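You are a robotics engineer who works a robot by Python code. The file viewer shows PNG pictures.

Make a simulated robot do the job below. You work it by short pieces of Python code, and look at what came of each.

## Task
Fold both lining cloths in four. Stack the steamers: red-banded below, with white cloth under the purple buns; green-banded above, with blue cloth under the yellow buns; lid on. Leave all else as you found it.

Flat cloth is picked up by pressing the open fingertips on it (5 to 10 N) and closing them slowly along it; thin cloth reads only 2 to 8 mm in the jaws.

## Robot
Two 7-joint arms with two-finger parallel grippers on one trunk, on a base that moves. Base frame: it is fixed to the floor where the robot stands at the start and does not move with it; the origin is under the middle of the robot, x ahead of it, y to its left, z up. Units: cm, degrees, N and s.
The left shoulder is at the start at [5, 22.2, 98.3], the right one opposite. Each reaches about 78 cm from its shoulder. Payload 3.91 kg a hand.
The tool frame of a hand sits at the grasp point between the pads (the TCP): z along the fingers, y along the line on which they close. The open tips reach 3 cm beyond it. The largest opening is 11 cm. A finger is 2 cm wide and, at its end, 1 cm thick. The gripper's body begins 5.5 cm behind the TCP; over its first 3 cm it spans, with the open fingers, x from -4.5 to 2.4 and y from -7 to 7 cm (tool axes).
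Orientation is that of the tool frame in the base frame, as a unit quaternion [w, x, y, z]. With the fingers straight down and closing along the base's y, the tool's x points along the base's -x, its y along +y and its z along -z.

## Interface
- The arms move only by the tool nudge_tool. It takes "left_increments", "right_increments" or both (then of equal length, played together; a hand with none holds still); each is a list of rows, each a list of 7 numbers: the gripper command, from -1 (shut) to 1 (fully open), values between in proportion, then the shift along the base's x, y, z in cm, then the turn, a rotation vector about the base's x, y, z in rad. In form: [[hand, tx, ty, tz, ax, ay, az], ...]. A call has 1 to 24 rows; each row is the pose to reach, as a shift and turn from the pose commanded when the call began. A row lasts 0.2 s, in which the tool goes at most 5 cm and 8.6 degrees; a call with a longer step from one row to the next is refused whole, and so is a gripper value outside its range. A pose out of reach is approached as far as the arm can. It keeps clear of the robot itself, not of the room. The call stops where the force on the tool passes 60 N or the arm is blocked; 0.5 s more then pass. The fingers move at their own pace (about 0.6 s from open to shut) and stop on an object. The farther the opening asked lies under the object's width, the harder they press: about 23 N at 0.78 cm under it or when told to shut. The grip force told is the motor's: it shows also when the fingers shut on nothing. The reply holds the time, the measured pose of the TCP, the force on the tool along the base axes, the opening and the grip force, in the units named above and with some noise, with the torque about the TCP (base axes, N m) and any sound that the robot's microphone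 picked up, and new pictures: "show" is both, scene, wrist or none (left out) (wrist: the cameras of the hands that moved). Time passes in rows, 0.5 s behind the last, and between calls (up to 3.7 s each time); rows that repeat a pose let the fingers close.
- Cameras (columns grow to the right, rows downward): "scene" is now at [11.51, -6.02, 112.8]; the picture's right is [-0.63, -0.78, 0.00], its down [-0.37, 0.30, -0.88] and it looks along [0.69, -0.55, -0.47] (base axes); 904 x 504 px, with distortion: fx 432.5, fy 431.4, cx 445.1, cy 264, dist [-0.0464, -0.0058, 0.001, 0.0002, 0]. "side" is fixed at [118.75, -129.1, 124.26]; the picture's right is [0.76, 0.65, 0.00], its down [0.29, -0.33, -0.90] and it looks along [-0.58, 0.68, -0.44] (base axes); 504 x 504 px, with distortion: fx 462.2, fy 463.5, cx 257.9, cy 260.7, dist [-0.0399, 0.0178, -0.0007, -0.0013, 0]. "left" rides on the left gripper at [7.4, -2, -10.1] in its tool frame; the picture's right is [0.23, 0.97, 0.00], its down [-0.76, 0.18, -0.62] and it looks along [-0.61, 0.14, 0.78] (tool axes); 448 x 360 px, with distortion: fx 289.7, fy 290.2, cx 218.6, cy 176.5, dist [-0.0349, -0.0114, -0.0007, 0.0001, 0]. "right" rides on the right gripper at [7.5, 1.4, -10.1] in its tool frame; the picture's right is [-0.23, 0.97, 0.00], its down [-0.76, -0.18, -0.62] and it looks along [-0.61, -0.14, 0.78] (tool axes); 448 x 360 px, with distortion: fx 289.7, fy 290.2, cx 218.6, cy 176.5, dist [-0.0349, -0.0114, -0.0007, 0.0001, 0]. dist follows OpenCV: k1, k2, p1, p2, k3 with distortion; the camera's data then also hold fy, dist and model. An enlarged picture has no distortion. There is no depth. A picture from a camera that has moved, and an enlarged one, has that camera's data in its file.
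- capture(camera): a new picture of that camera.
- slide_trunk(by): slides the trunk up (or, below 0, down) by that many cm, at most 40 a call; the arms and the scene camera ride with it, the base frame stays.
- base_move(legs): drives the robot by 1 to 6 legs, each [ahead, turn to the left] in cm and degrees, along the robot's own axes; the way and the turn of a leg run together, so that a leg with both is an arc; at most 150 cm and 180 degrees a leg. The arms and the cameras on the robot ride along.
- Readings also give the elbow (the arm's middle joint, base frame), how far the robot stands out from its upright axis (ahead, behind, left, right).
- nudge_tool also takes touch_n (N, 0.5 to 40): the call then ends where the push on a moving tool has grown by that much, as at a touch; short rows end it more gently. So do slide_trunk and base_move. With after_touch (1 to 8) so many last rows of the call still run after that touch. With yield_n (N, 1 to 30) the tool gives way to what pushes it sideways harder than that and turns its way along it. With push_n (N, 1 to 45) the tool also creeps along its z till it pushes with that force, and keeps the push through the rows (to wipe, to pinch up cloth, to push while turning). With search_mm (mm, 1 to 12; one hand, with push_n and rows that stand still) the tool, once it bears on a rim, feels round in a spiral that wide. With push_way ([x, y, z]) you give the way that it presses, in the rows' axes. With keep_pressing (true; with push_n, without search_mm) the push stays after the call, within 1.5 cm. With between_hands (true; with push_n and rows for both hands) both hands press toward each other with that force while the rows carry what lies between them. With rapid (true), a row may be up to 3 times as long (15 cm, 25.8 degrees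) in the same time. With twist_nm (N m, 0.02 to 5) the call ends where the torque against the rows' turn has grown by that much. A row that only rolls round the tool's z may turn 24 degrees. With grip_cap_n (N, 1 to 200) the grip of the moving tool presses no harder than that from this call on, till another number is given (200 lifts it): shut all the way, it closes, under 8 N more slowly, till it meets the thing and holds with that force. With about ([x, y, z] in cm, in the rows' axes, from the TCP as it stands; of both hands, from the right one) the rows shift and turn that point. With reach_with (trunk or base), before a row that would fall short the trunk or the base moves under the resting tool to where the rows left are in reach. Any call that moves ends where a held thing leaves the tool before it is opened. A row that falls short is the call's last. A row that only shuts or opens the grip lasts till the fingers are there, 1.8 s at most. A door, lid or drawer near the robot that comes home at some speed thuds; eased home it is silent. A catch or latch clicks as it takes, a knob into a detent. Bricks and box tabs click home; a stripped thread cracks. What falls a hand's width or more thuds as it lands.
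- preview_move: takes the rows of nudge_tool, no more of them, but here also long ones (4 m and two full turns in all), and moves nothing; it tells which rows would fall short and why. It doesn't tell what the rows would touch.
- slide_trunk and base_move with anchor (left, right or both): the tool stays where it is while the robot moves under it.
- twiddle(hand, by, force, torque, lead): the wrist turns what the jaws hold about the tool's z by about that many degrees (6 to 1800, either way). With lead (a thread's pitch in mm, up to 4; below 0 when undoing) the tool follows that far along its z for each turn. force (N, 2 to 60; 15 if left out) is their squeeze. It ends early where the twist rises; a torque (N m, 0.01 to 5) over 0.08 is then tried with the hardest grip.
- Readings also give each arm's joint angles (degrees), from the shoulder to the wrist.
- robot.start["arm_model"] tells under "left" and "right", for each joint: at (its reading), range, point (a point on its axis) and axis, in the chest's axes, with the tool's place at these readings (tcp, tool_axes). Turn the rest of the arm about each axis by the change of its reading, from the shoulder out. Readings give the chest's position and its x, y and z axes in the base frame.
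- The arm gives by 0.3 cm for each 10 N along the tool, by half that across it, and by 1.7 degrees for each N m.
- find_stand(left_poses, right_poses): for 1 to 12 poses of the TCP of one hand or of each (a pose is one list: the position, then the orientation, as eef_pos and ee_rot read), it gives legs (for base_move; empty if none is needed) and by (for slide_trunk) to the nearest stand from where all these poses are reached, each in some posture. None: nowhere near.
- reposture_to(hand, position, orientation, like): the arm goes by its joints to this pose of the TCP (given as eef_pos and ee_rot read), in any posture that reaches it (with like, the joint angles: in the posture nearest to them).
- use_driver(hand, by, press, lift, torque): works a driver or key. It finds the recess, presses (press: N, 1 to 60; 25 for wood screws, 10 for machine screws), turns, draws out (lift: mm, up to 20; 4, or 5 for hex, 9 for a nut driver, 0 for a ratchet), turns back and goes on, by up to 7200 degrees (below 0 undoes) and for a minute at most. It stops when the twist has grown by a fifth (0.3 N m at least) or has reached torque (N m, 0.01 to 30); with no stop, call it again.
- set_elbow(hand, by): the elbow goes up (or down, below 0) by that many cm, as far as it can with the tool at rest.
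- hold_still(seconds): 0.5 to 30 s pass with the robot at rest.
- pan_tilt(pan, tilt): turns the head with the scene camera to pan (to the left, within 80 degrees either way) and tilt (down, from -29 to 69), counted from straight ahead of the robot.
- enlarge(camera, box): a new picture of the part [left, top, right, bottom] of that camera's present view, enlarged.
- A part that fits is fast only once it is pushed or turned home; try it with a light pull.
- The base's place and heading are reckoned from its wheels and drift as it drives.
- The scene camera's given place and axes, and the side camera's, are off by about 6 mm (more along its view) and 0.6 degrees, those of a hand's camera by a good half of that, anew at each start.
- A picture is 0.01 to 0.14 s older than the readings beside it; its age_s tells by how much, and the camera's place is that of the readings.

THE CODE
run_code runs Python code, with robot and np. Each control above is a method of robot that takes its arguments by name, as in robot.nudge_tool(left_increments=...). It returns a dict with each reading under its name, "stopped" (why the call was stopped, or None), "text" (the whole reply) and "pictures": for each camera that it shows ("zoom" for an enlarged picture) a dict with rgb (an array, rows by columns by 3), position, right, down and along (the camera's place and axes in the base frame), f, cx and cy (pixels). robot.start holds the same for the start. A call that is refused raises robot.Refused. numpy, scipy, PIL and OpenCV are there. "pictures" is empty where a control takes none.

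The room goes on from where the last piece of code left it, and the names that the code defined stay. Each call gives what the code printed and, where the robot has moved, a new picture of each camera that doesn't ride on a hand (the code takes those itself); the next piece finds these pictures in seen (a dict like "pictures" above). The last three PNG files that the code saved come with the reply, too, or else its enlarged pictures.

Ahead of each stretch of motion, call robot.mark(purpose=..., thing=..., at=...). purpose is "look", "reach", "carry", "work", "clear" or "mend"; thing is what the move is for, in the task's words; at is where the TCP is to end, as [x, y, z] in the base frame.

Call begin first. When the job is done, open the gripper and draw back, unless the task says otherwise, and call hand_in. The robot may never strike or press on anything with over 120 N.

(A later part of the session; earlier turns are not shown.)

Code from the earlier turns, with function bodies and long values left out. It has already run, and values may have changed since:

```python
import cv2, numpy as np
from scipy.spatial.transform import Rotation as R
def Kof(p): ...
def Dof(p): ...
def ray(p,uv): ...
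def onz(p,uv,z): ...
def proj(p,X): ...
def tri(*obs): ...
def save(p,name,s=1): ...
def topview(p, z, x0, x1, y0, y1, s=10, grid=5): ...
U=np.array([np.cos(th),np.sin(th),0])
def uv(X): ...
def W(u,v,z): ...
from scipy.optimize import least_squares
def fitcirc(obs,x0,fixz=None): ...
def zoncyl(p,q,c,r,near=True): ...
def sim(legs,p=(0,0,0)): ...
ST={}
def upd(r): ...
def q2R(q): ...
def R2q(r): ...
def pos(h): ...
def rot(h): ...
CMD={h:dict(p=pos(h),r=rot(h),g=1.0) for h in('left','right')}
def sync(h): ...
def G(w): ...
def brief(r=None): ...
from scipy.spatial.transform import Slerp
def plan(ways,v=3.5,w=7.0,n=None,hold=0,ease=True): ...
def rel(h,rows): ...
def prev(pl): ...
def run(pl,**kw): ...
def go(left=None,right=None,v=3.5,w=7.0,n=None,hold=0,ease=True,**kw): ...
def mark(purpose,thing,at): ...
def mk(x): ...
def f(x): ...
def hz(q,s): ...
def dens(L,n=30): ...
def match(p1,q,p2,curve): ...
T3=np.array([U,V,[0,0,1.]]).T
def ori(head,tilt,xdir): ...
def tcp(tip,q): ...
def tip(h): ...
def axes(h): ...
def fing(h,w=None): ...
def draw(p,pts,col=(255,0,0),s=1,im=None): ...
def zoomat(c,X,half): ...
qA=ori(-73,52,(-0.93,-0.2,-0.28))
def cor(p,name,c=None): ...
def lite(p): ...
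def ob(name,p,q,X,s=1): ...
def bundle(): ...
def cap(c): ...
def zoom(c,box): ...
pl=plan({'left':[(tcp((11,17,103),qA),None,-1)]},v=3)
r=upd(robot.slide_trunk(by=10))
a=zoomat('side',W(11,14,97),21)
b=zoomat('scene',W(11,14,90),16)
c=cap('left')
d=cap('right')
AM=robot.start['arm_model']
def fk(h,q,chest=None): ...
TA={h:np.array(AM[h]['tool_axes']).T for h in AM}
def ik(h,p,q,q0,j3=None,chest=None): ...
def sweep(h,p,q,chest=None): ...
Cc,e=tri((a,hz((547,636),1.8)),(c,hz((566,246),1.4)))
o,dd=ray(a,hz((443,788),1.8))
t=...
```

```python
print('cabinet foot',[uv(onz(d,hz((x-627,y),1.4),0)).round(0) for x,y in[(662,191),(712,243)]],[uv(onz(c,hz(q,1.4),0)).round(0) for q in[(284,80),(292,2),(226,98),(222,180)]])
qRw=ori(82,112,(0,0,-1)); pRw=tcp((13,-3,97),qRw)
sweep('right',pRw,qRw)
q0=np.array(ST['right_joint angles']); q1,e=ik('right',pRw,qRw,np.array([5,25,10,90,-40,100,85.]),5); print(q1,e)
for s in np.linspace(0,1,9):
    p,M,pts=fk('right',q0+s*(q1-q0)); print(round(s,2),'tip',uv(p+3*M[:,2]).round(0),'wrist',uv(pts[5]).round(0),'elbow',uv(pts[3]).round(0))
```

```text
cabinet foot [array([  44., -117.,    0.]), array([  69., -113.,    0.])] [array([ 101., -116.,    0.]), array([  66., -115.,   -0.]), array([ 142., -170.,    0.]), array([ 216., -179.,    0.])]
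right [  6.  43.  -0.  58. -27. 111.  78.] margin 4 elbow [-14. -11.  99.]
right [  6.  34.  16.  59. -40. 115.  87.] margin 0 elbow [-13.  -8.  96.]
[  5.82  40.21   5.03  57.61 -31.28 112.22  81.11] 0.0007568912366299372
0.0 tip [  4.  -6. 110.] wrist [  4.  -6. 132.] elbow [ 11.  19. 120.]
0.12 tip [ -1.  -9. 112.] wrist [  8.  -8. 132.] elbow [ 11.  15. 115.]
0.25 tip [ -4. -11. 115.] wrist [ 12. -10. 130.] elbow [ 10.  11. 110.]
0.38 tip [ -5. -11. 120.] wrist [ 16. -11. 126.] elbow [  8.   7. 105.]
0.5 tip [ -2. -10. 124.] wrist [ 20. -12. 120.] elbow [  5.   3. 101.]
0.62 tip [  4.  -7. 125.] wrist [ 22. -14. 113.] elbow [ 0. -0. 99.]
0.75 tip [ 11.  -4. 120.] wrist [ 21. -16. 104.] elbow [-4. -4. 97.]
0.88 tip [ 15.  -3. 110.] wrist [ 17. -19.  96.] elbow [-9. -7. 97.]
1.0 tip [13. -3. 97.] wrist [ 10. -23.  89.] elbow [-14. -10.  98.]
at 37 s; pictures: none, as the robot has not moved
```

```python
qRw=ori(72,103,(0,0,-1)); pRw=tcp((11,-2,98),qRw)
q1,e=ik('right',pRw,qRw,np.array([5,35,5,70,-35,100,85.]),5); print(q1,e)
mark('reach','white cloth: its hanging corner',pRw)
r=upd(robot.reposture_to(hand='right',position=pRw.tolist(),orientation=R2q(qRw),like=q1.tolist())); brief(r); sync('right')
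def upright(q):
    z=q.apply([0,0,1]); ax=np.cross(z,[0,0,-1]); return R.from_rotvec(ax/np.linalg.norm(ax)*np.arcsin(np.linalg.norm(ax)) if z[2]<0 else ax/np.linalg.norm(ax)*(np.pi-np.arcsin(np.linalg.norm(ax))))*q
Rz=lambda a:R.from_rotvec([0,0,np.radians(a)])
q0=CMD['left']['r']; qv=upright(q0); sl=Slerp([0,1],R.concatenate([q0,qv]))
t0=tip('left'); t1=np.array([19,21,115.])
ways=[]
for s in np.linspace(0,1,7)[1:]:
    q=Rz(-192*s)*sl(min(1,s*1.6)); ways.append((tcp(t0+(t1-t0)*min(1,s*1.3),q),q,-1))
pl=plan({'left':ways},v=3,w=8.2); t=prev(pl); print(len(pl['left']),t)
if 'every row' in t:
    mark('work','white cloth: turn its corner to the right hand',ways[-1][0])
    r=run(pl); brief(r)
    a=zoomat('side',W(17,17,101),17); d=cap('right'); c=cap('left')
    save(a,'a.png',1.8); save(np.hstack([c['rgb'],d['rgb']]),'c.png',1.6)
```

```text
[-17.65  54.32   5.09  80.3  -18.5   89.3   70.41] 0.0014524232551146633
Traceback (most recent call last):
  File "code24", line 5, in <module>
    r=upd(robot.reposture_to(hand='right',position=pRw.tolist(),orientation=R2q(qRw),like=q1.tolist())); brief(r); sync('right')
          ~~~~~~~~~~~~~~~~~~^^^^^^^^^^^^^^^^^^^^^^^^^^^^^^^^^^^^^^^^^^^^^^^^^^^^^^^^^^^^^^^^^^^^^^^^^^
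Refused: it found no way there; nothing moved
at 37 s; pictures: scene, side
```

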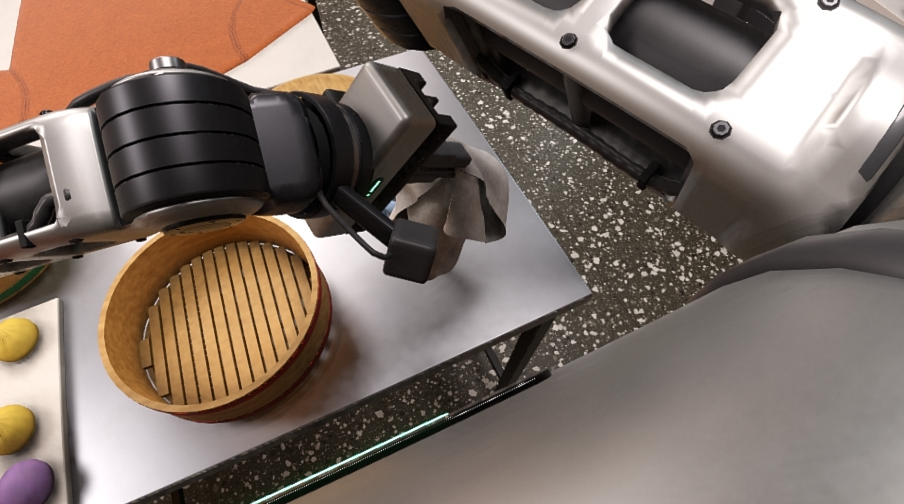

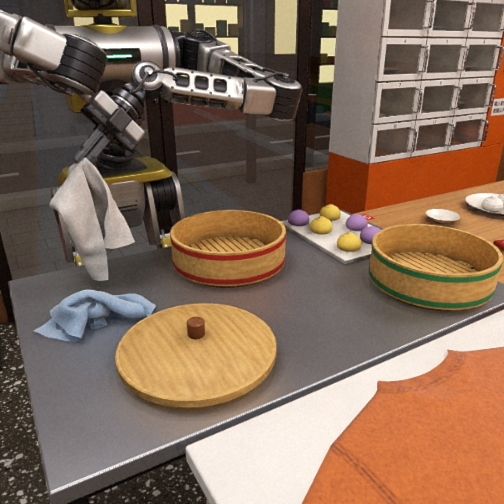

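```python
pl=plan({'right':[(pRw,qRw,G(5))]},v=4,w=8.2); print(len(pl['right']),prev(pl))
q0=np.array(ST['right_joint angles'])
def jways(h,q0,q1,g,k=6):
    out=[]
    for s in np.linspace(0,1,k+1)[1:]:
        p,M,pts=fk(h,q0+s*(q1-q0)); out.append((p,R.from_matrix(M),g)); print(round(s,2),'tip',uv(p+3*M[:,2]).round(0),'wrist',uv(pts[5]).round(0),'elbow',uv(pts[3]).round(0))
    return out
ways=jways('right',q0,q1,G(5)); pl2=plan({'right':ways},v=4,w=8.2); print(len(pl2['right']),prev(pl2))
def track(h,rows,q0):
    q=np.array(q0,float); lo,hi=np.array(AM[h]['range']).T
    for i,(p,r_,g) in enumerate(rows):
        q,e=ik(h,p,r_,q)
        if i%3==2 or i==len(rows)-1: print(i,q.round(0),round(e,2),uv(fk(h,q)[2][3]).round(0))
track('right',pl['right'],q0)
```

```text
17 right hand would fall short: row 15, 16, 17 (row 15: joint 3, 6 at its end (1 is at the shoulder); short by 0.9 cm and 6.0 degrees; another posture of the arm reaches the last pose; with reach_with the robot looks for a place from which the rows are in reach)
0.17 tip [ -5. -12. 112.] wrist [  7.  -9. 130.] elbow [ 11.  13. 111.]
0.33 tip [-10. -14. 119.] wrist [ 11. -12. 126.] elbow [  7.   6. 103.]
0.5 tip [ -7. -12. 126.] wrist [ 14. -14. 119.] elbow [-0.  0. 98.]
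0.67 tip [  3.  -7. 127.] wrist [ 15. -16. 110.] elbow [-9. -6. 96.]
0.83 tip [ 11.  -3. 116.] wrist [ 11. -18. 101.] elbow [-16. -11.  98.]
1.0 tip [11. -2. 98.] wrist [  4. -22.  93.] elbow [-21. -15. 103.]
32 right hand would fall short: row 18 (row 18: joint 6 at its end (1 is at the shoulder); short by 2.3 cm and 310.0 degrees; another posture of the arm reaches the last pose; with reach_with the robot looks for a place from which the rows are in reach)
2 [ 95. -20.  73. 132.  82. 115.  61.] 0.0 [ 11.  17. 123.]
5 [105.  -9.  94. 131.  89. 115.  43.] 0.0 [ 11.  12. 128.]
8 [111.   7. 113. 124.  88. 115.  25.] 0.0 [ 10.   3. 130.]
11 [111.  25. 131. 110.  81. 115.  13.] 0.0 [  7.  -5. 129.]
14 [106.  38. 147.  95.  71. 115.   6.] 2.07 [  4. -10. 125.]
16 [107.  37. 147.  95.  68. 115.   0.] 5.7 [  4. -10. 126.]
at 37 s; pictures: scene, side
```

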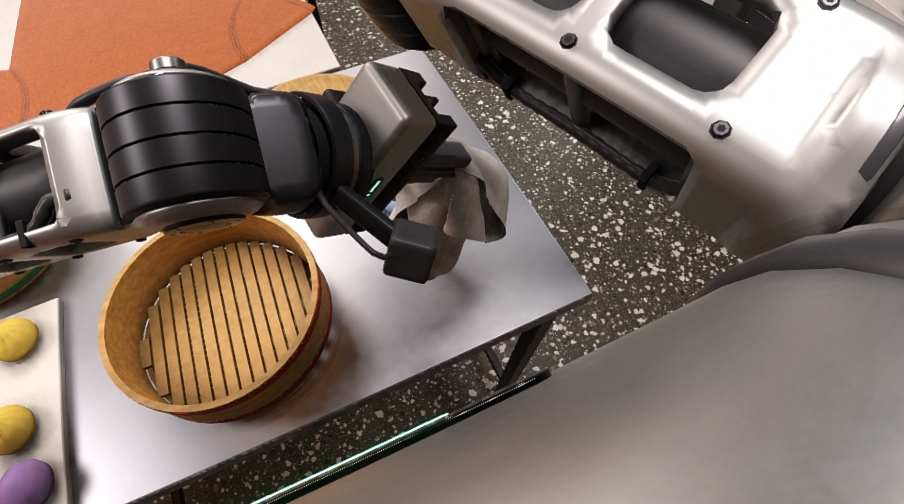

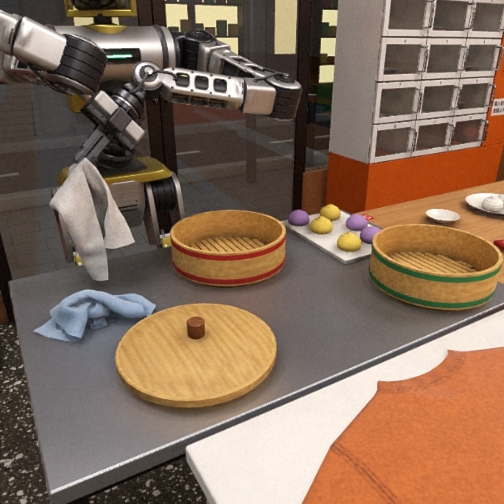

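```python
qRw=ori(72,100,(0,0,-1)); pRw=tcp((12,-3,103),qRw)
qi=ori(-100,25,(-1,0,0)); 
pl=plan({'right':[(W(4,-22,111),qi,G(5))]},v=4,w=8.2); t=prev(pl); print(t); track('right',pl['right'],ST['right_joint angles'])
if 'every row' in t:
    mark('reach','white cloth: its hanging corner',pRw)
    r=run(pl); brief(r)
    q0=np.array(ST['right_joint angles'])
    q1,e=ik('right',pRw,qRw,np.array([5,45,15,80,-25,90,75.]),15); print(q1,e)
    _=jways('right',q0,q1,0)
```

```text
every row is in reach
2 [ 83. -15.  61. 123.  83. 104.  72.] 0.0 [ 12.  15. 118.]
5 [ 78.  -7.  64. 118.  93.  92.  73.] 0.0 [ 12.  11. 115.]
left uvz [  9.22  18.75 104.47] F [0.4, -1.6, 0.6] w 0.24 gf 22.9 J [72.5, 18.9, -84.4, 126.0, 45.1, -56.6, 114.6] elb [ 11.  61. 112.]
right uvz [  3.99 -22.05 111.1 ] F [-0.9, 1.0, 1.1] w 4.99 gf 0.0 J [77.9, -7.2, 63.6, 117.4, 93.5, 92.9, 73.3] elb [ 12.  11. 115.]
stopped None clock 38.5
  > right joints allow a turn about the tool's z of: [90.0, -250.0]
[-20.25  56.84  15.06  86.35 -19.95  86.44  79.83] 0.0011488179564457385
0.17 tip [ -8. -26. 112.] wrist [  7. -17. 126.] elbow [  9.   5. 107.]
0.33 tip [-13. -24. 121.] wrist [  8. -18. 123.] elbow [  3.   0. 101.]
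0.5 tip [ -9. -19. 130.] wrist [ 10. -20. 118.] elbow [-4. -5. 98.]
0.67 tip [  1. -12. 131.] wrist [ 10. -21. 113.] elbow [-11.  -9.  98.]
0.83 tip [ 11.  -6. 121.] wrist [  9. -22. 106.] elbow [-18. -13. 100.]
1.0 tip [ 12.  -3. 103.] wrist [  5. -24.  99.] elbow [-22. -16. 105.]
at 38 s; pictures: scene, side
```

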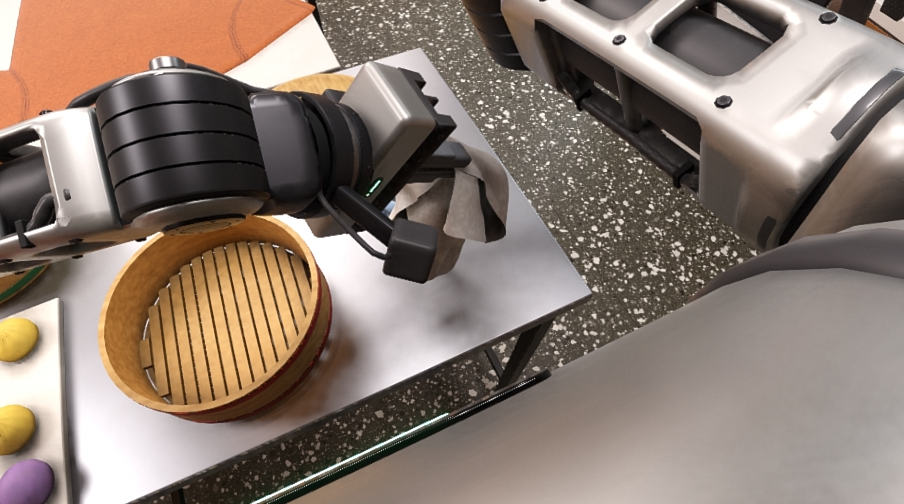

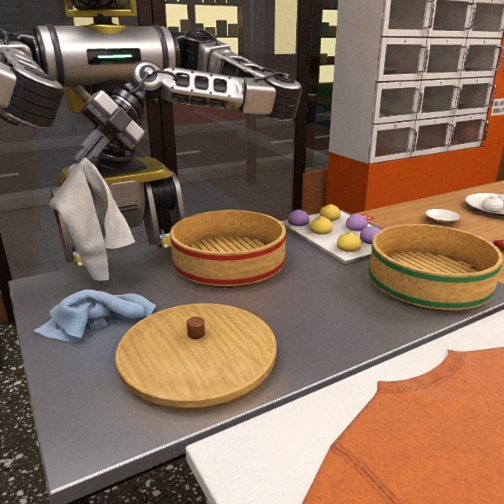

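```python
def repo(h,q):
    p,M,_=fk(h,q); r=upd(robot.reposture_to(hand=h,position=p.tolist(),orientation=R2q(R.from_matrix(M)),like=[float(a) for a in q])); sync(h); return r
try:
    r=repo('right',q1)
except robot.Refused as ex:
    print('direct:',ex)
    r=repo('right',(q0+q1)/2); brief(r)
    r=repo('right',q1)
brief(r)
def upright(q):
    z=q.apply([0,0,1]); ax=np.cross(z,[0,0,-1]); return R.from_rotvec(ax/np.linalg.norm(ax)*np.arccos(-z[2]))*q
Rz=lambda a:R.from_rotvec([0,0,np.radians(a)])
q0=CMD['left']['r']; qv=upright(q0); sl=Slerp([0,1],R.concatenate([q0,qv]))
t0=tip('left'); t1=np.array([19,21,116.])
ways=[]
for s in np.linspace(0,1,7)[1:]:
    q=Rz(-192*s)*sl(min(1,s*1.6)); ways.append((tcp(t0+(t1-t0)*min(1,s*1.3),q),q,-1))
pl=plan({'left':ways},v=3,w=8.2); t=prev(pl); print(len(pl['left']),t); track('left',pl['left'],ST['left_joint angles'])
```

```text
direct: it found no way there; nothing moved
Traceback (most recent call last):
  File "code27", line 8, in <module>
    r=repo('right',(q0+q1)/2); brief(r)
  File "code27", line 3, in repo
    p,M,_=fk(h,q); r=upd(robot.reposture_to(hand=h,position=p.tolist(),orientation=R2q(R.from_matrix(M)),like=[float(a) for a in q])); sync(h); return r
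                         ~~~~~~~~~~~~~~~~~~^^^^^^^^^^^^^^^^^^^^^^^^^^^^^^^^^^^^^^^^^^^^^^^^^^^^^^^^^^^^^^^^^^^^^^^^^^^^^^^^^^^^^^^^^
Refused: it found no way there; nothing moved
at 38 s; pictures: scene, side
```

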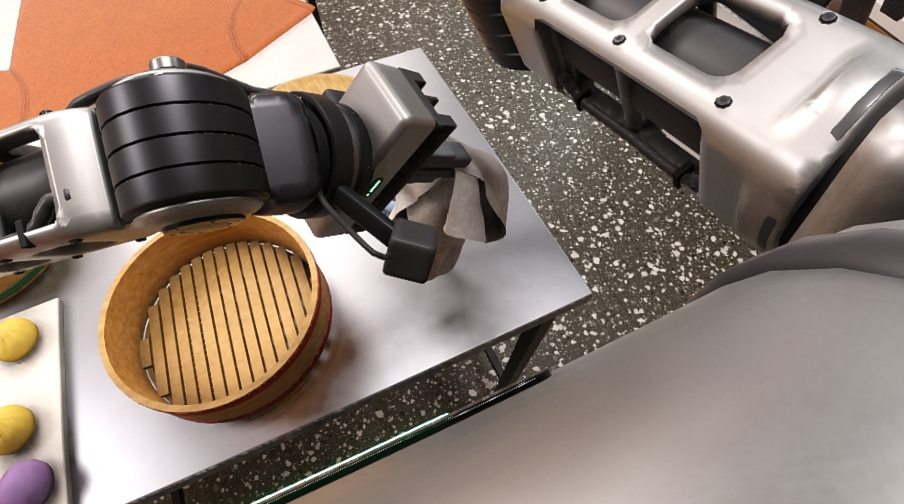

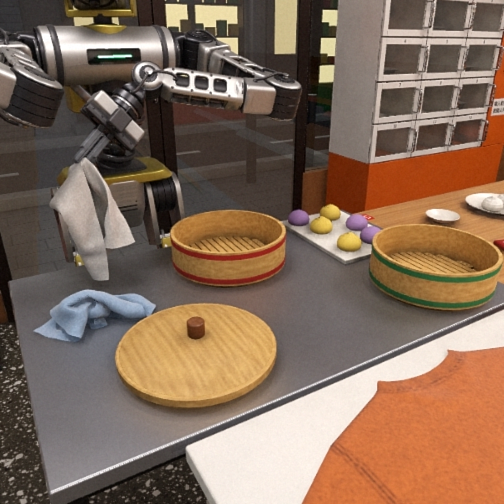

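```python
def jac(h,q):
    P,M,pts=fk(h,q); J=np.zeros((6,7))
    for i in range(7):
        dq=np.array(q,float); dq[i]+=.01; P2,M2,_=fk(h,dq)
        J[:3,i]=(P2-P)/.01; J[3:,i]=np.degrees(R.from_matrix(M2@M.T).as_rotvec())/.01*.4
    return P,M,J
def trk(h,rows,q0,verbose=3):
    q=np.array(q0,float); lo,hi=np.array(AM[h]['range']).T; mg=999; Q=[]
    for i,(p,r_,g) in enumerate(rows):
        for it in range(3):
            P,M,J=jac(h,q); e=np.r_[p-P,np.degrees((r_*R.from_matrix(M).inv()).as_rotvec())*.4]
            q=q+J.T@np.linalg.solve(J@J.T+1e-5*np.eye(6),e)
        mg=min(mg,np.min(np.minimum(q-lo,hi-q))); Q.append(q)
        if verbose and (i%verbose==verbose-1 or i==len(rows)-1): print(i,q.round(0),uv(fk(h,q)[2][3]).round(0))
    return q,mg
q0=np.array(ST['right_joint angles']); rng=np.random.default_rng(0); res=[]
import time; t_=time.time()
while time.time()-t_<60:
    wr=W(rng.uniform(-5,25),rng.uniform(-38,-14),rng.uniform(90,125))
    qi=ori(rng.uniform(-180,90),rng.uniform(20,130),rng.normal(size=3))
    pi=wr+19*qi.apply([0,0,1])
    if uv(pi)[1]>0 or pi[2]<90: continue
    pl=plan({'right':[(pi,qi,None),(pRw,qRw,None)]},v=4.5,w=8.2)
    if len(pl['right'])>42: continue
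    q,mg=trk('right',pl['right'],q0,0)
    res.append((mg,len(pl['right']),q,pi,qi))
res.sort(key=lambda x:-x[0]); print(len(res))
for x in res[:12]: print(round(x[0]),x[1],x[2].round(0),uv(x[3]).round(0),(T3.T@x[4].apply([0,0,1])).round(1))
```

```text
383
17 36 [-17.  51.  20.  86. -27.  89.  86.] [-10. -26. 128.] [-0.9 -0.4  0.1]
17 39 [-24.  81.  -9.  86.   9.  84.  55.] [ 25. -45. 114.] [ 0.2 -0.9  0.2]
16 41 [-24.  66.   8.  86.  -9.  84.  70.] [  9. -37.  95.] [ 0.2 -1.   0. ]
12 35 [-16.  48.  21.  86. -30.  90.  88.] [  8. -37. 122.] [ 0.  -1.   0.1]
12 38 [-26.  75.  -0.  86.   2.  83.  61.] [ 27. -32. 102.] [ 0.3 -1.   0. ]
12 41 [-26.  71.   4.  86.  -3.  83.  65.] [ 17. -36.  92.] [-0.1 -1.  -0.1]
11 38 [-22.  60.  12.  86. -16.  85.  76.] [  4. -41. 128.] [-0.8 -0.5  0.3]
10 38 [-21.  58.  14.  86. -19.  86.  79.] [  5. -36. 105.] [-0.4 -0.9  0.2]
6 41 [  -5.   33.   33.   86.  133. -101.  -78.] [  8. -54. 121.] [ 0.1 -1.   0.1]
4 36 [-11.  41.  27.  86. -39.  95.  95.] [-18. -30. 118.] [-1.  -0.2  0.1]
3 34 [-11.  41.  27.  86. -38.  95.  95.] [-21. -36. 123.] [-0.9 -0.4  0.3]
0 38 [   7.   20.   47.   86.  118. -115.  -67.] [ 18. -33. 116.] [ 0.7 -0.7  0.3]
at 38 s; pictures: none, as the robot has not moved
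```

```python
for k in (0,3,7):
    pl=plan({'right':[(res[k][3],res[k][4],None),(pRw,qRw,None)]},v=4.5,w=8.2); t=prev(pl); print(k,t)
    if 'every row' in t:
        mark('reach','white cloth: its hanging corner',pRw)
        r=run(pl); brief(r); break
q0=CMD['left']['r']
def upright(q):
    z=q.apply([0,0,1]); ax=np.cross(z,[0,0,-1]); return R.from_rotvec(ax/np.linalg.norm(ax)*np.arccos(-z[2]))*q
Rz=lambda a:R.from_rotvec([0,0,np.radians(a)])
qv=upright(q0); sl=Slerp([0,1],R.concatenate([q0,qv]))
t0=tip('left'); t1=np.array([19,21,116.])
ways=[]
for s in np.linspace(0,1,7)[1:]:
    q=Rz(-192*s)*sl(min(1,s*1.6)); ways.append((tcp(t0+(t1-t0)*min(1,s*1.3),q),q,-1))
pl=plan({'left':ways},v=3,w=8.2); t=prev(pl); print(len(pl['left']),t); trk('left',pl['left'],ST['left_joint angles'])
```

```text
0 right hand would fall short: row 19, 20, 21, 22, 24 (row 19: joint 1, 6 at its end (1 is at the shoulder); short by 0.3 cm and 67.0 degrees; another posture of the arm reaches the last pose; with reach_with the robot looks for a place from which the rows are in reach)
3 right hand would fall short: row 19, 20, 21, 22, 23, 24 (row 19: joint 1, 3 at its end (1 is at the shoulder); short by 0.3 cm and 18.0 degrees; another posture of the arm reaches the last pose; with reach_with the robot looks for a place from which the rows are in reach)
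7 right hand would fall short: row 18, 19, 20, 21, 22, 23, 24 (row 18: joint 1, 3 at its end (1 is at the shoulder); short by 0.1 cm and 15.0 degrees; another posture of the arm reaches the last pose; with reach_with the robot looks for a place from which the rows are in reach)
27 left hand would fall short: row 22, 23, 24 (row 22: the arm would meet the robot's body; short by 0.0 cm and 81.0 degrees; another posture of the arm reaches the last pose; with reach_with the robot looks for a place from which the rows are in reach)
2 [ 84.  19. -86. 115.  79. -50.  83.] [ 12.  61. 118.]
5 [ 89.  13. -82.  98. 106. -65.  46.] [ 13.  58. 120.]
8 [ 94.   3. -81.  81. 113. -84.  21.] [ 13.  53. 123.]
11 [ 99.  -4. -81.  71. 112. -96.  -1.] [ 12.  49. 125.]
14 [ 104.   -8.  -81.   66.  108. -102.  -23.] [ 11.  47. 128.]
17 [ 106.   -7.  -80.   69.  103. -103.  -45.] [ 11.  48. 129.]
20 [ 107.   -7.  -78.   66.  102. -106.  -71.] [ 11.  47. 129.]
23 [ 107.   -8.  -76.   65.  101. -107.  -95.] [ 11.  47. 129.]
26 [ 106.   -8.  -76.   65.  100. -107. -113.] [ 11.  47. 129.]
at 38 s; pictures: scene, side
```

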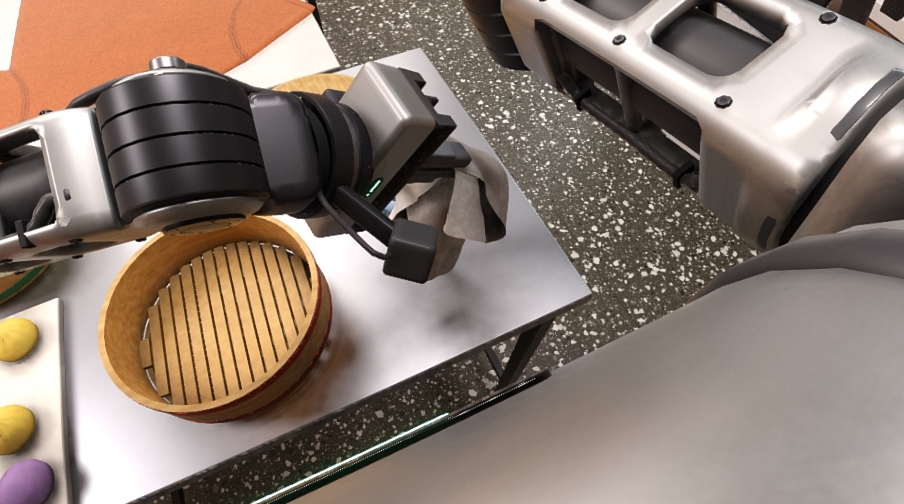

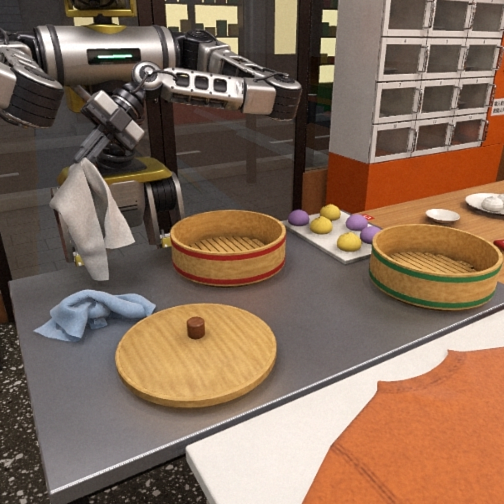

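```python
def rel(h,rows):
    out=[];last=np.zeros(3)
    for p,q,g in rows:
        v=(q*CMD[h]['r'].inv()).as_rotvec(); n=np.linalg.norm(v)
        if n>1e-6:
            alt=v-2*np.pi*v/n
            if np.linalg.norm(alt-last)<np.linalg.norm(v-last): v=alt
        last=v; out.append([float(g),*map(float,p-CMD[h]['p']),*map(float,v)])
    return out
print('left',prev(pl))
for k in (0,1,2,3,4,5,7):
    plr=plan({'right':[(res[k][3],res[k][4],None),(pRw,qRw,None)]},v=4.5,w=8.2); print(k,np.degrees(np.linalg.norm(np.array(rel('right',plr['right']))[:,4:],axis=1)).max().round(),prev(plr))
```

```text
left every row is in reach
0 225.0 every row is in reach
1 225.0 every row is in reach
2 225.0 every row is in reach
3 225.0 every row is in reach
4 225.0 every row is in reach
5 225.0 every row is in reach
7 225.0 every row is in reach
at 38 s; pictures: scene, side
```

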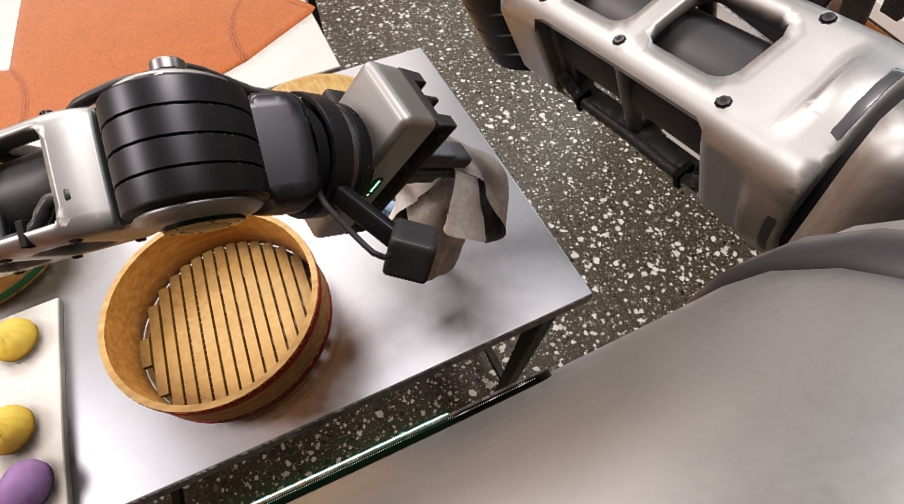

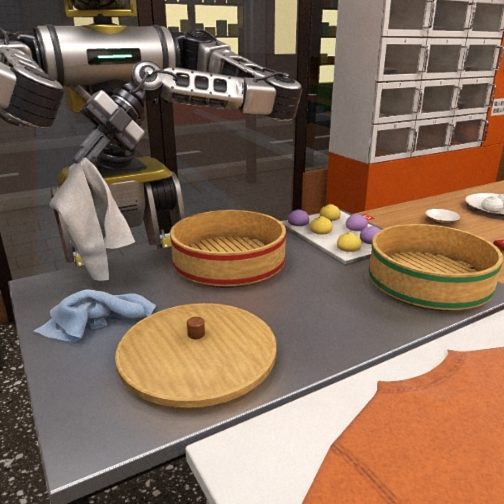

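```python
k=7
plr=plan({'right':[(res[k][3],res[k][4],None),(pRw,qRw,None)]},v=4.5,w=8.2)
mark('reach','white cloth: its hanging corner',pRw)
r=run(plr); brief(r)
t=prev(pl); print(t)
if 'every row' in t and not r['stopped']:
    mark('work','white cloth: turn its corner to the right hand',ways[-1][0])
    r=run(pl); brief(r)
    a=zoomat('side',W(17,14,103),19); d=cap('right'); c=cap('left')
    save(a,'a.png',1.8); save(np.hstack([c['rgb'],d['rgb']]),'c.png',1.6)
```

```text
left uvz [  9.22  18.74 104.46] F [-1.9, -6.3, 1.3] w 0.24 gf 22.8 J [72.5, 18.9, -84.5, 125.9, 45.1, -56.6, 114.5] elb [ 11.  61. 112.]
right uvz [ 11.07  -5.72 102.53] F [-3.9, 4.2, 3.0] w 4.99 gf 0.0 J [-20.9, 58.1, 14.1, 86.6, -18.3, 85.9, 78.5] elb [-22. -16. 105.]
stopped None clock 47.1
  > right joints allow a turn about the tool's z of: [120.0, -280.0]
every row is in reach
left uvz [ 19.03  20.99 119.09] F [-1.0, 1.5, -5.6] w 0.24 gf 22.9 J [108.4, -7.4, -78.7, 64.6, 103.2, -105.5, -114.1] elb [ 11.  47. 130.]
right uvz [ 11.07  -5.79 102.56] F [-2.4, 3.5, 4.0] w 4.99 gf 0.1 J [-21.2, 58.2, 14.4, 86.7, -18.5, 85.8, 78.8] elb [-22. -16. 106.]
stopped None clock 53.8
  > left joints allow a turn about the tool's z of: [60.0, -310.0]
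at 54 s; pictures: scene, side, a.png, c.png
```

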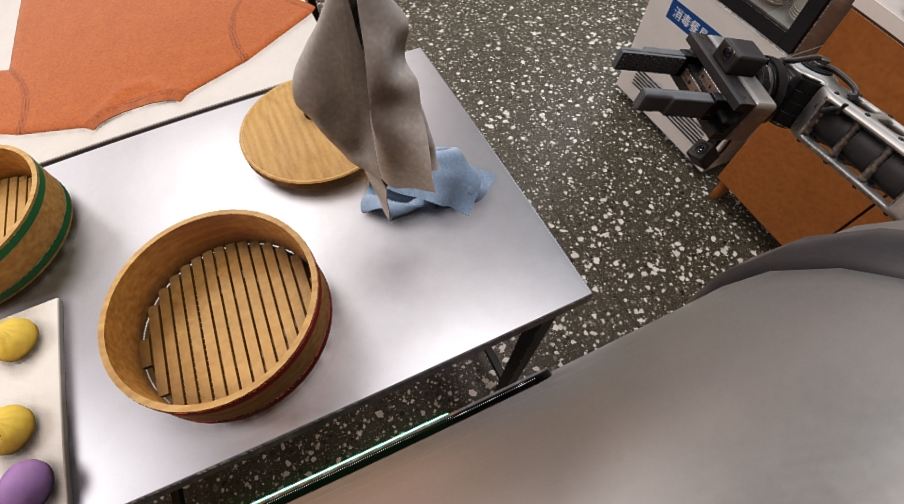

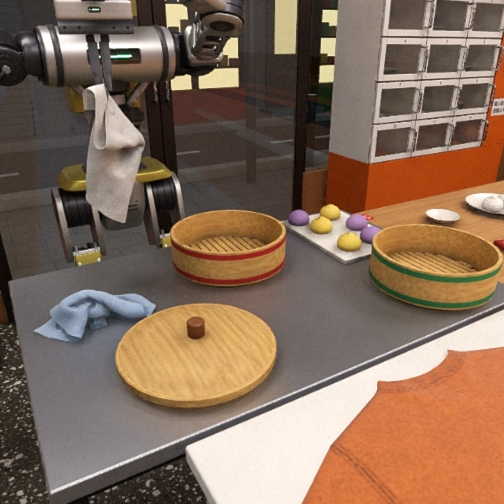

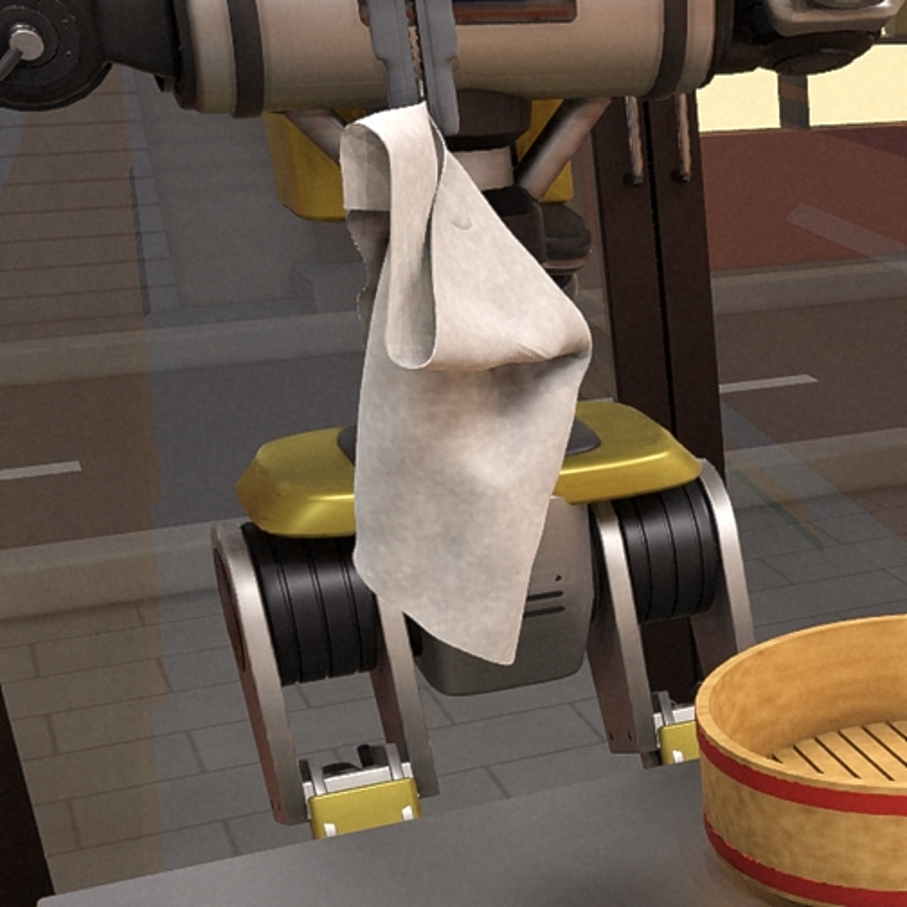

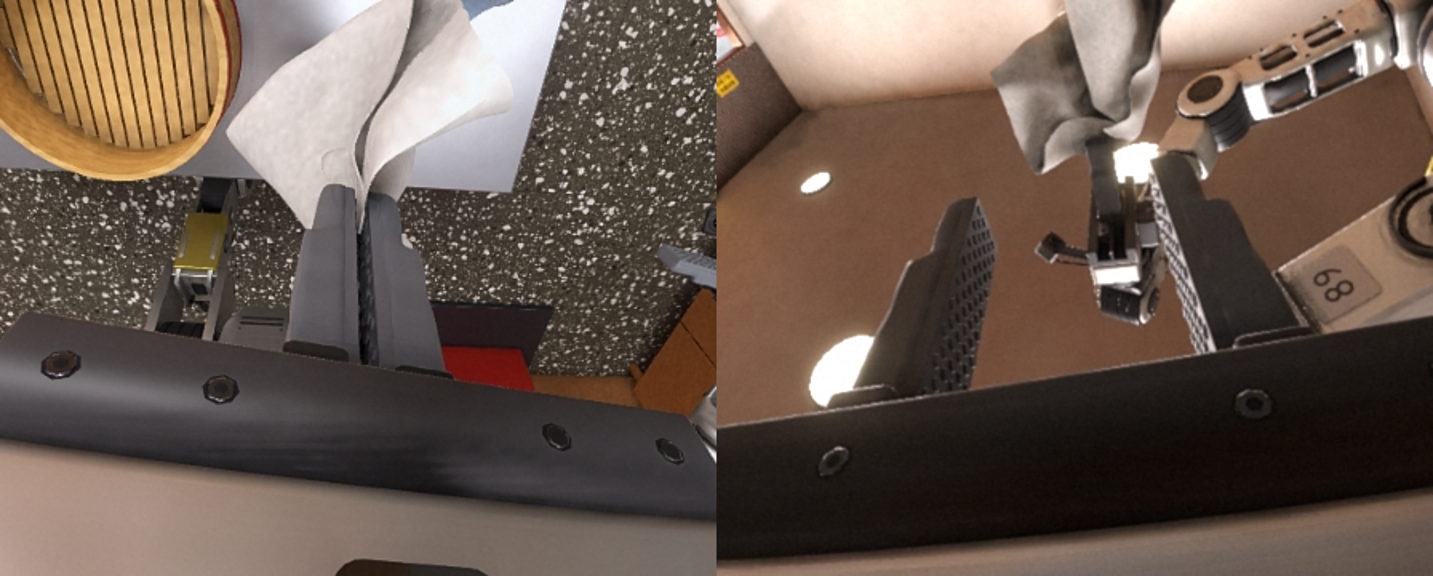

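```python
b=zoom('scene',[250,0,500,240]); d=zoom('right',[140,0,320,140]); a=zoomat('side',W(17,19,104),15)
save(b,'b.png',1.5); save(d,'c.png',2); save(a,'a.png',2)
```

```text
at 54 s; pictures: b.png, c.png, a.png
```

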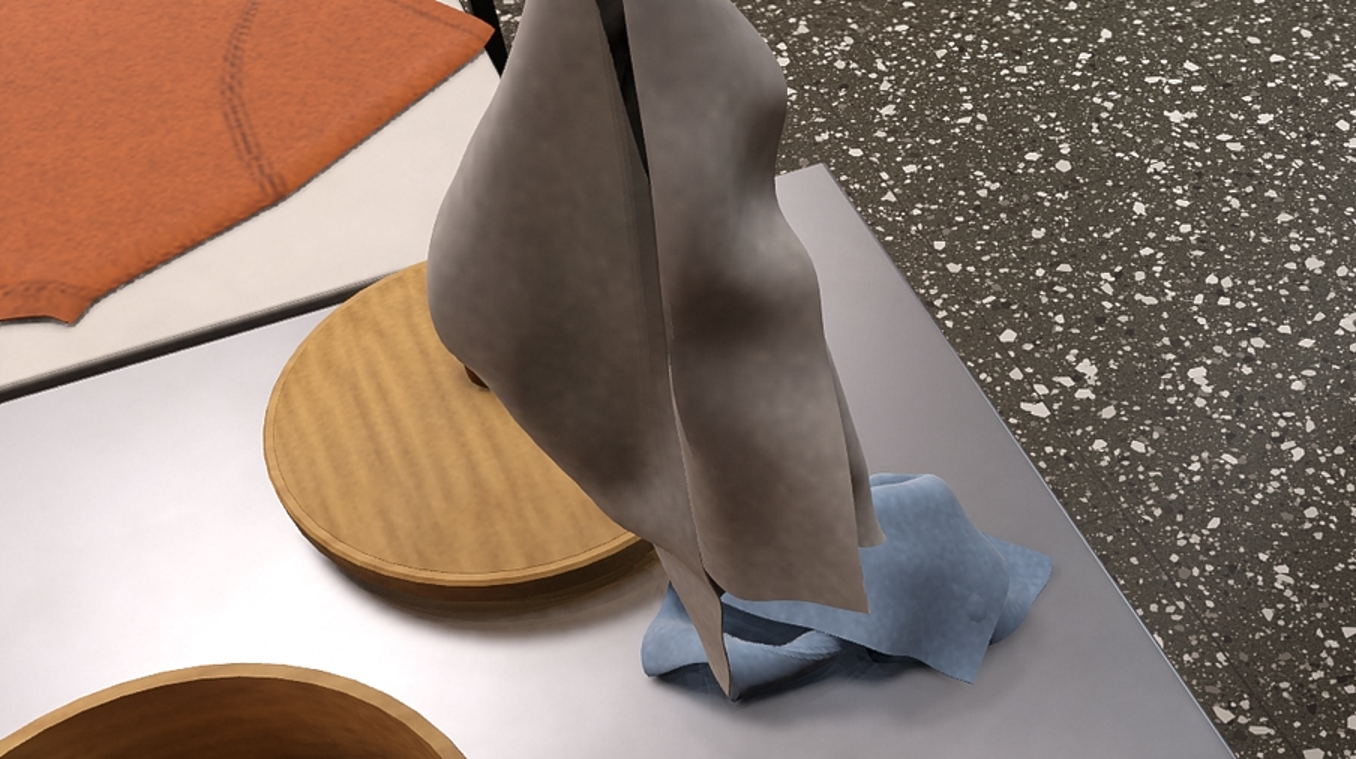

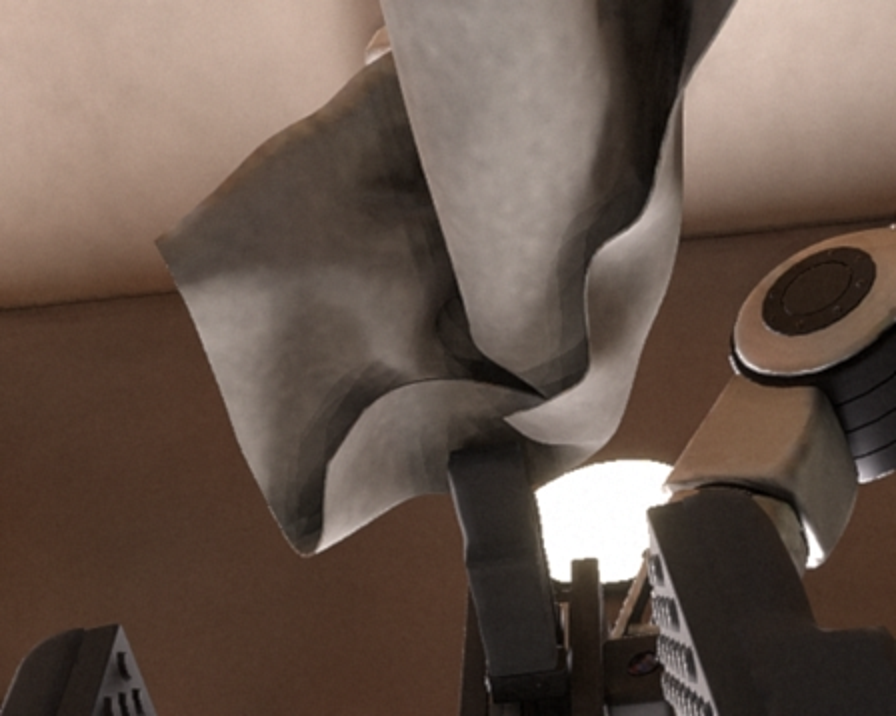

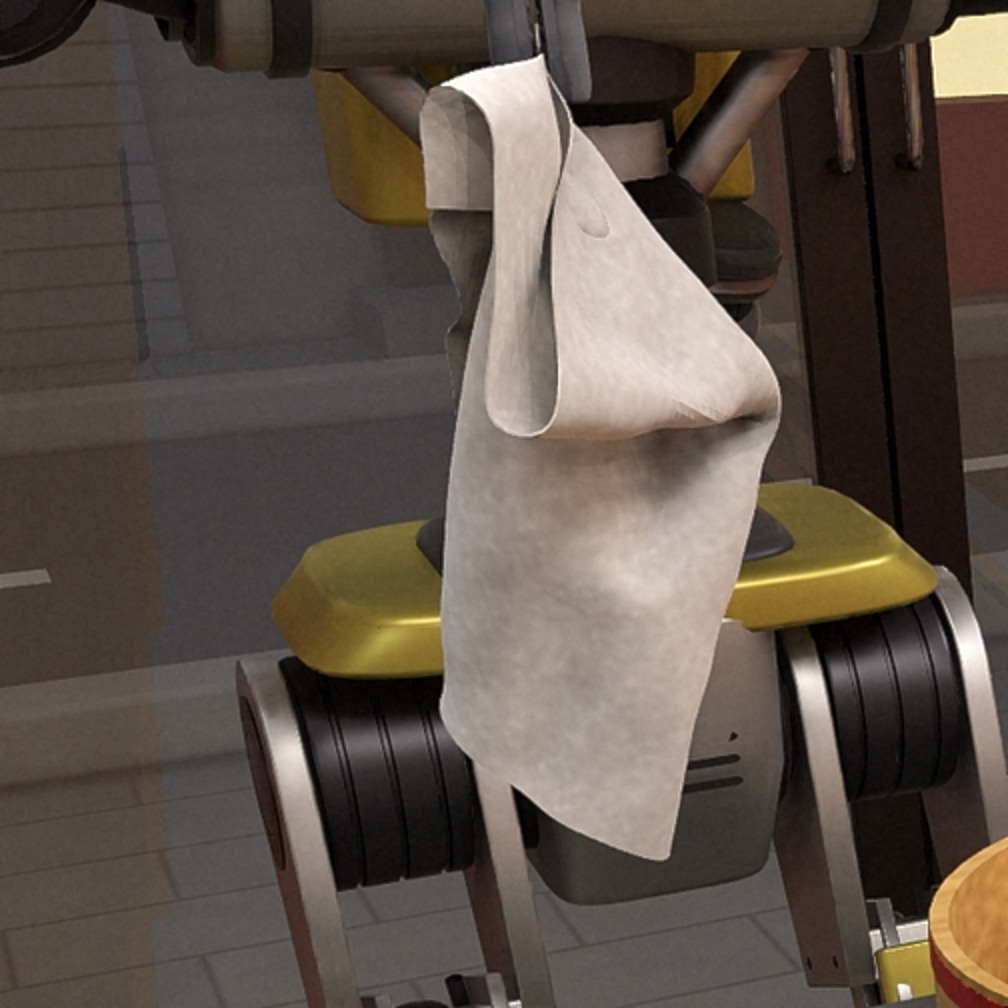

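```python
c=zoom('left',[200,90,300,170]); save(c,'a.png',2); cl=cap('left')
X,e=tri((b,hz((869,612),1.5)),(cl,hz((409,247),1.6))); print('C',uv(X),e,proj(a,X)*2,proj(cap('right'),X))
X,e=tri((b,hz((733,700),1.5)),(a,hz((667,858),2))); print('low',uv(X),e)
X,e=tri((b,hz((884,541),1.5)),(a,hz((443,718),2))); print('panel corner',uv(X),e)
X,e=tri((d,hz((156,242),2)),(a,hz((427,208),2))); print('B',uv(X),e)
edge=[hz(q,1.5) for q in[(869,612),(850,470),(836,370),(822,320),(815,265),(790,225),(775,190),(787,90)]]
for q in[(735,2),(705,50),(685,88),(655,190),(592,260)]: print('edge',match(d,hz(q,2),b,edge))
o,dd=ray(b,hz((869,612),1.5)); print([uv(o+dd*t) for t in(30,33,36,39)])
```

```text
C [  8.54  17.9  101.55] [1.34, 1.34] [[429.24 535.32]] [[314.29 -42.52]]
low [14.45 22.43 91.18] [0.28, 0.28]
panel corner [14.05 16.35 97.1 ] [0.09, 0.09]
B [ 25.13  17.54 111.09] [2.98, 2.98]
edge (array([ 11.14,  18.6 , 104.86]), 0.01)
edge (array([ 11.75,  18.44, 105.61]), 0.01)
edge (array([ 12.19,  18.34, 106.24]), 0.02)
edge (array([ 13.01,  18.38, 108.31]), 0.01)
edge (array([ 14.68,  18.61, 109.9 ]), 0.0)
[array([  4.72,  20.92, 106.76]), array([  6.41,  20.18, 104.4 ]), array([  8.1 ,  19.45, 102.03]), array([ 9.79, 18.72, 99.66])]
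at 54 s; pictures: a.png
```

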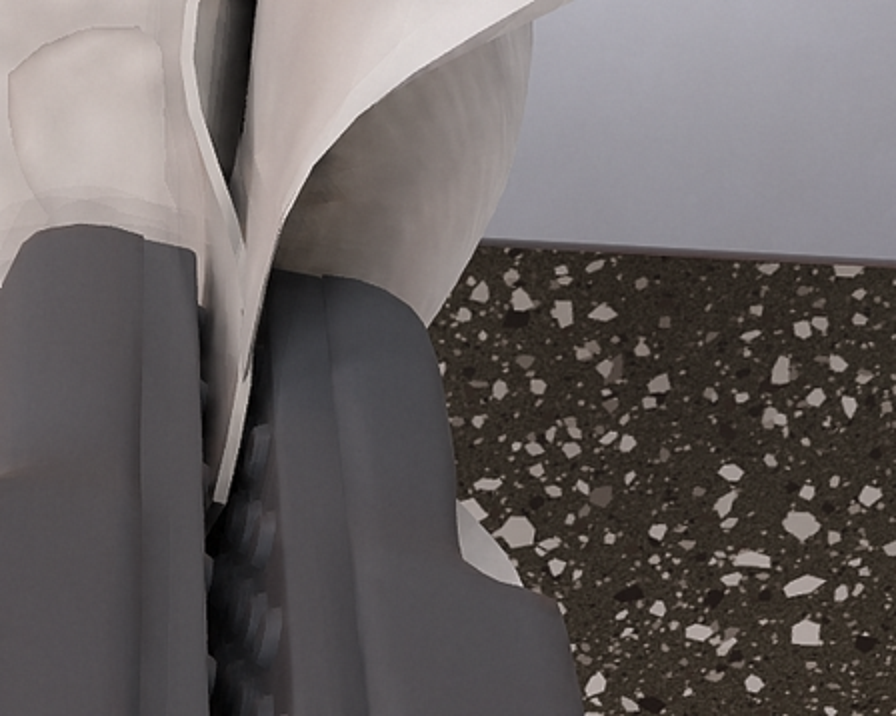

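```python
qC=ori(62,112,(-0.3,0,-0.95)); tC=np.array([10.0,20.9,102.4])
pre=tcp(tC,qC)-6.5*qC.apply([0,0,1])
pl=plan({'right':[(pre,qC,G(4.5))]},v=3); t=prev(pl); print(t); trk('right',pl['right'],ST['right_joint angles'])
if 'every row' in t:
    mark('reach','white cloth: its hanging corner',tcp(tC,qC))
    r=run(pl); brief(r)
    b=zoom('scene',[330,80,520,260]); d=cap('right'); a=zoomat('side',W(10,18,101),9)
    save(draw(b,fing('right'),s=1.5),'b.png'); save(draw(d,fing('right'),s=2.4),'c.png'); save(draw(a,fing('right'),s=1.5),'a.png')
```

```text
every row is in reach
2 [-28.  52.  14.  99. -19.  76.  79.] [-25. -14. 104.]
5 [-32.  44.   8. 110. -20.  65.  78.] [-28. -11. 101.]
8 [-34.  37.  -0. 116. -23.  58.  76.] [-30.  -8. 100.]
left uvz [ 19.03  20.99 119.08] F [-0.3, 0.2, -4.8] w 0.24 gf 23.2 J [108.4, -7.4, -78.7, 64.6, 103.2, -105.5, -114.1] elb [ 11.  47. 130.]
right uvz [ 5.9  13.2  98.92] F [-3.6, 2.3, 5.0] w 4.54 gf 0.0 J [-33.7, 36.9, 0.0, 116.0, -23.3, 57.7, 76.2] elb [-30.  -8. 100.]
stopped None clock 56.4
  > right joints allow a turn about the tool's z of: [140.0, -170.0]
at 56 s; pictures: scene, side, b.png, c.png, a.png
```

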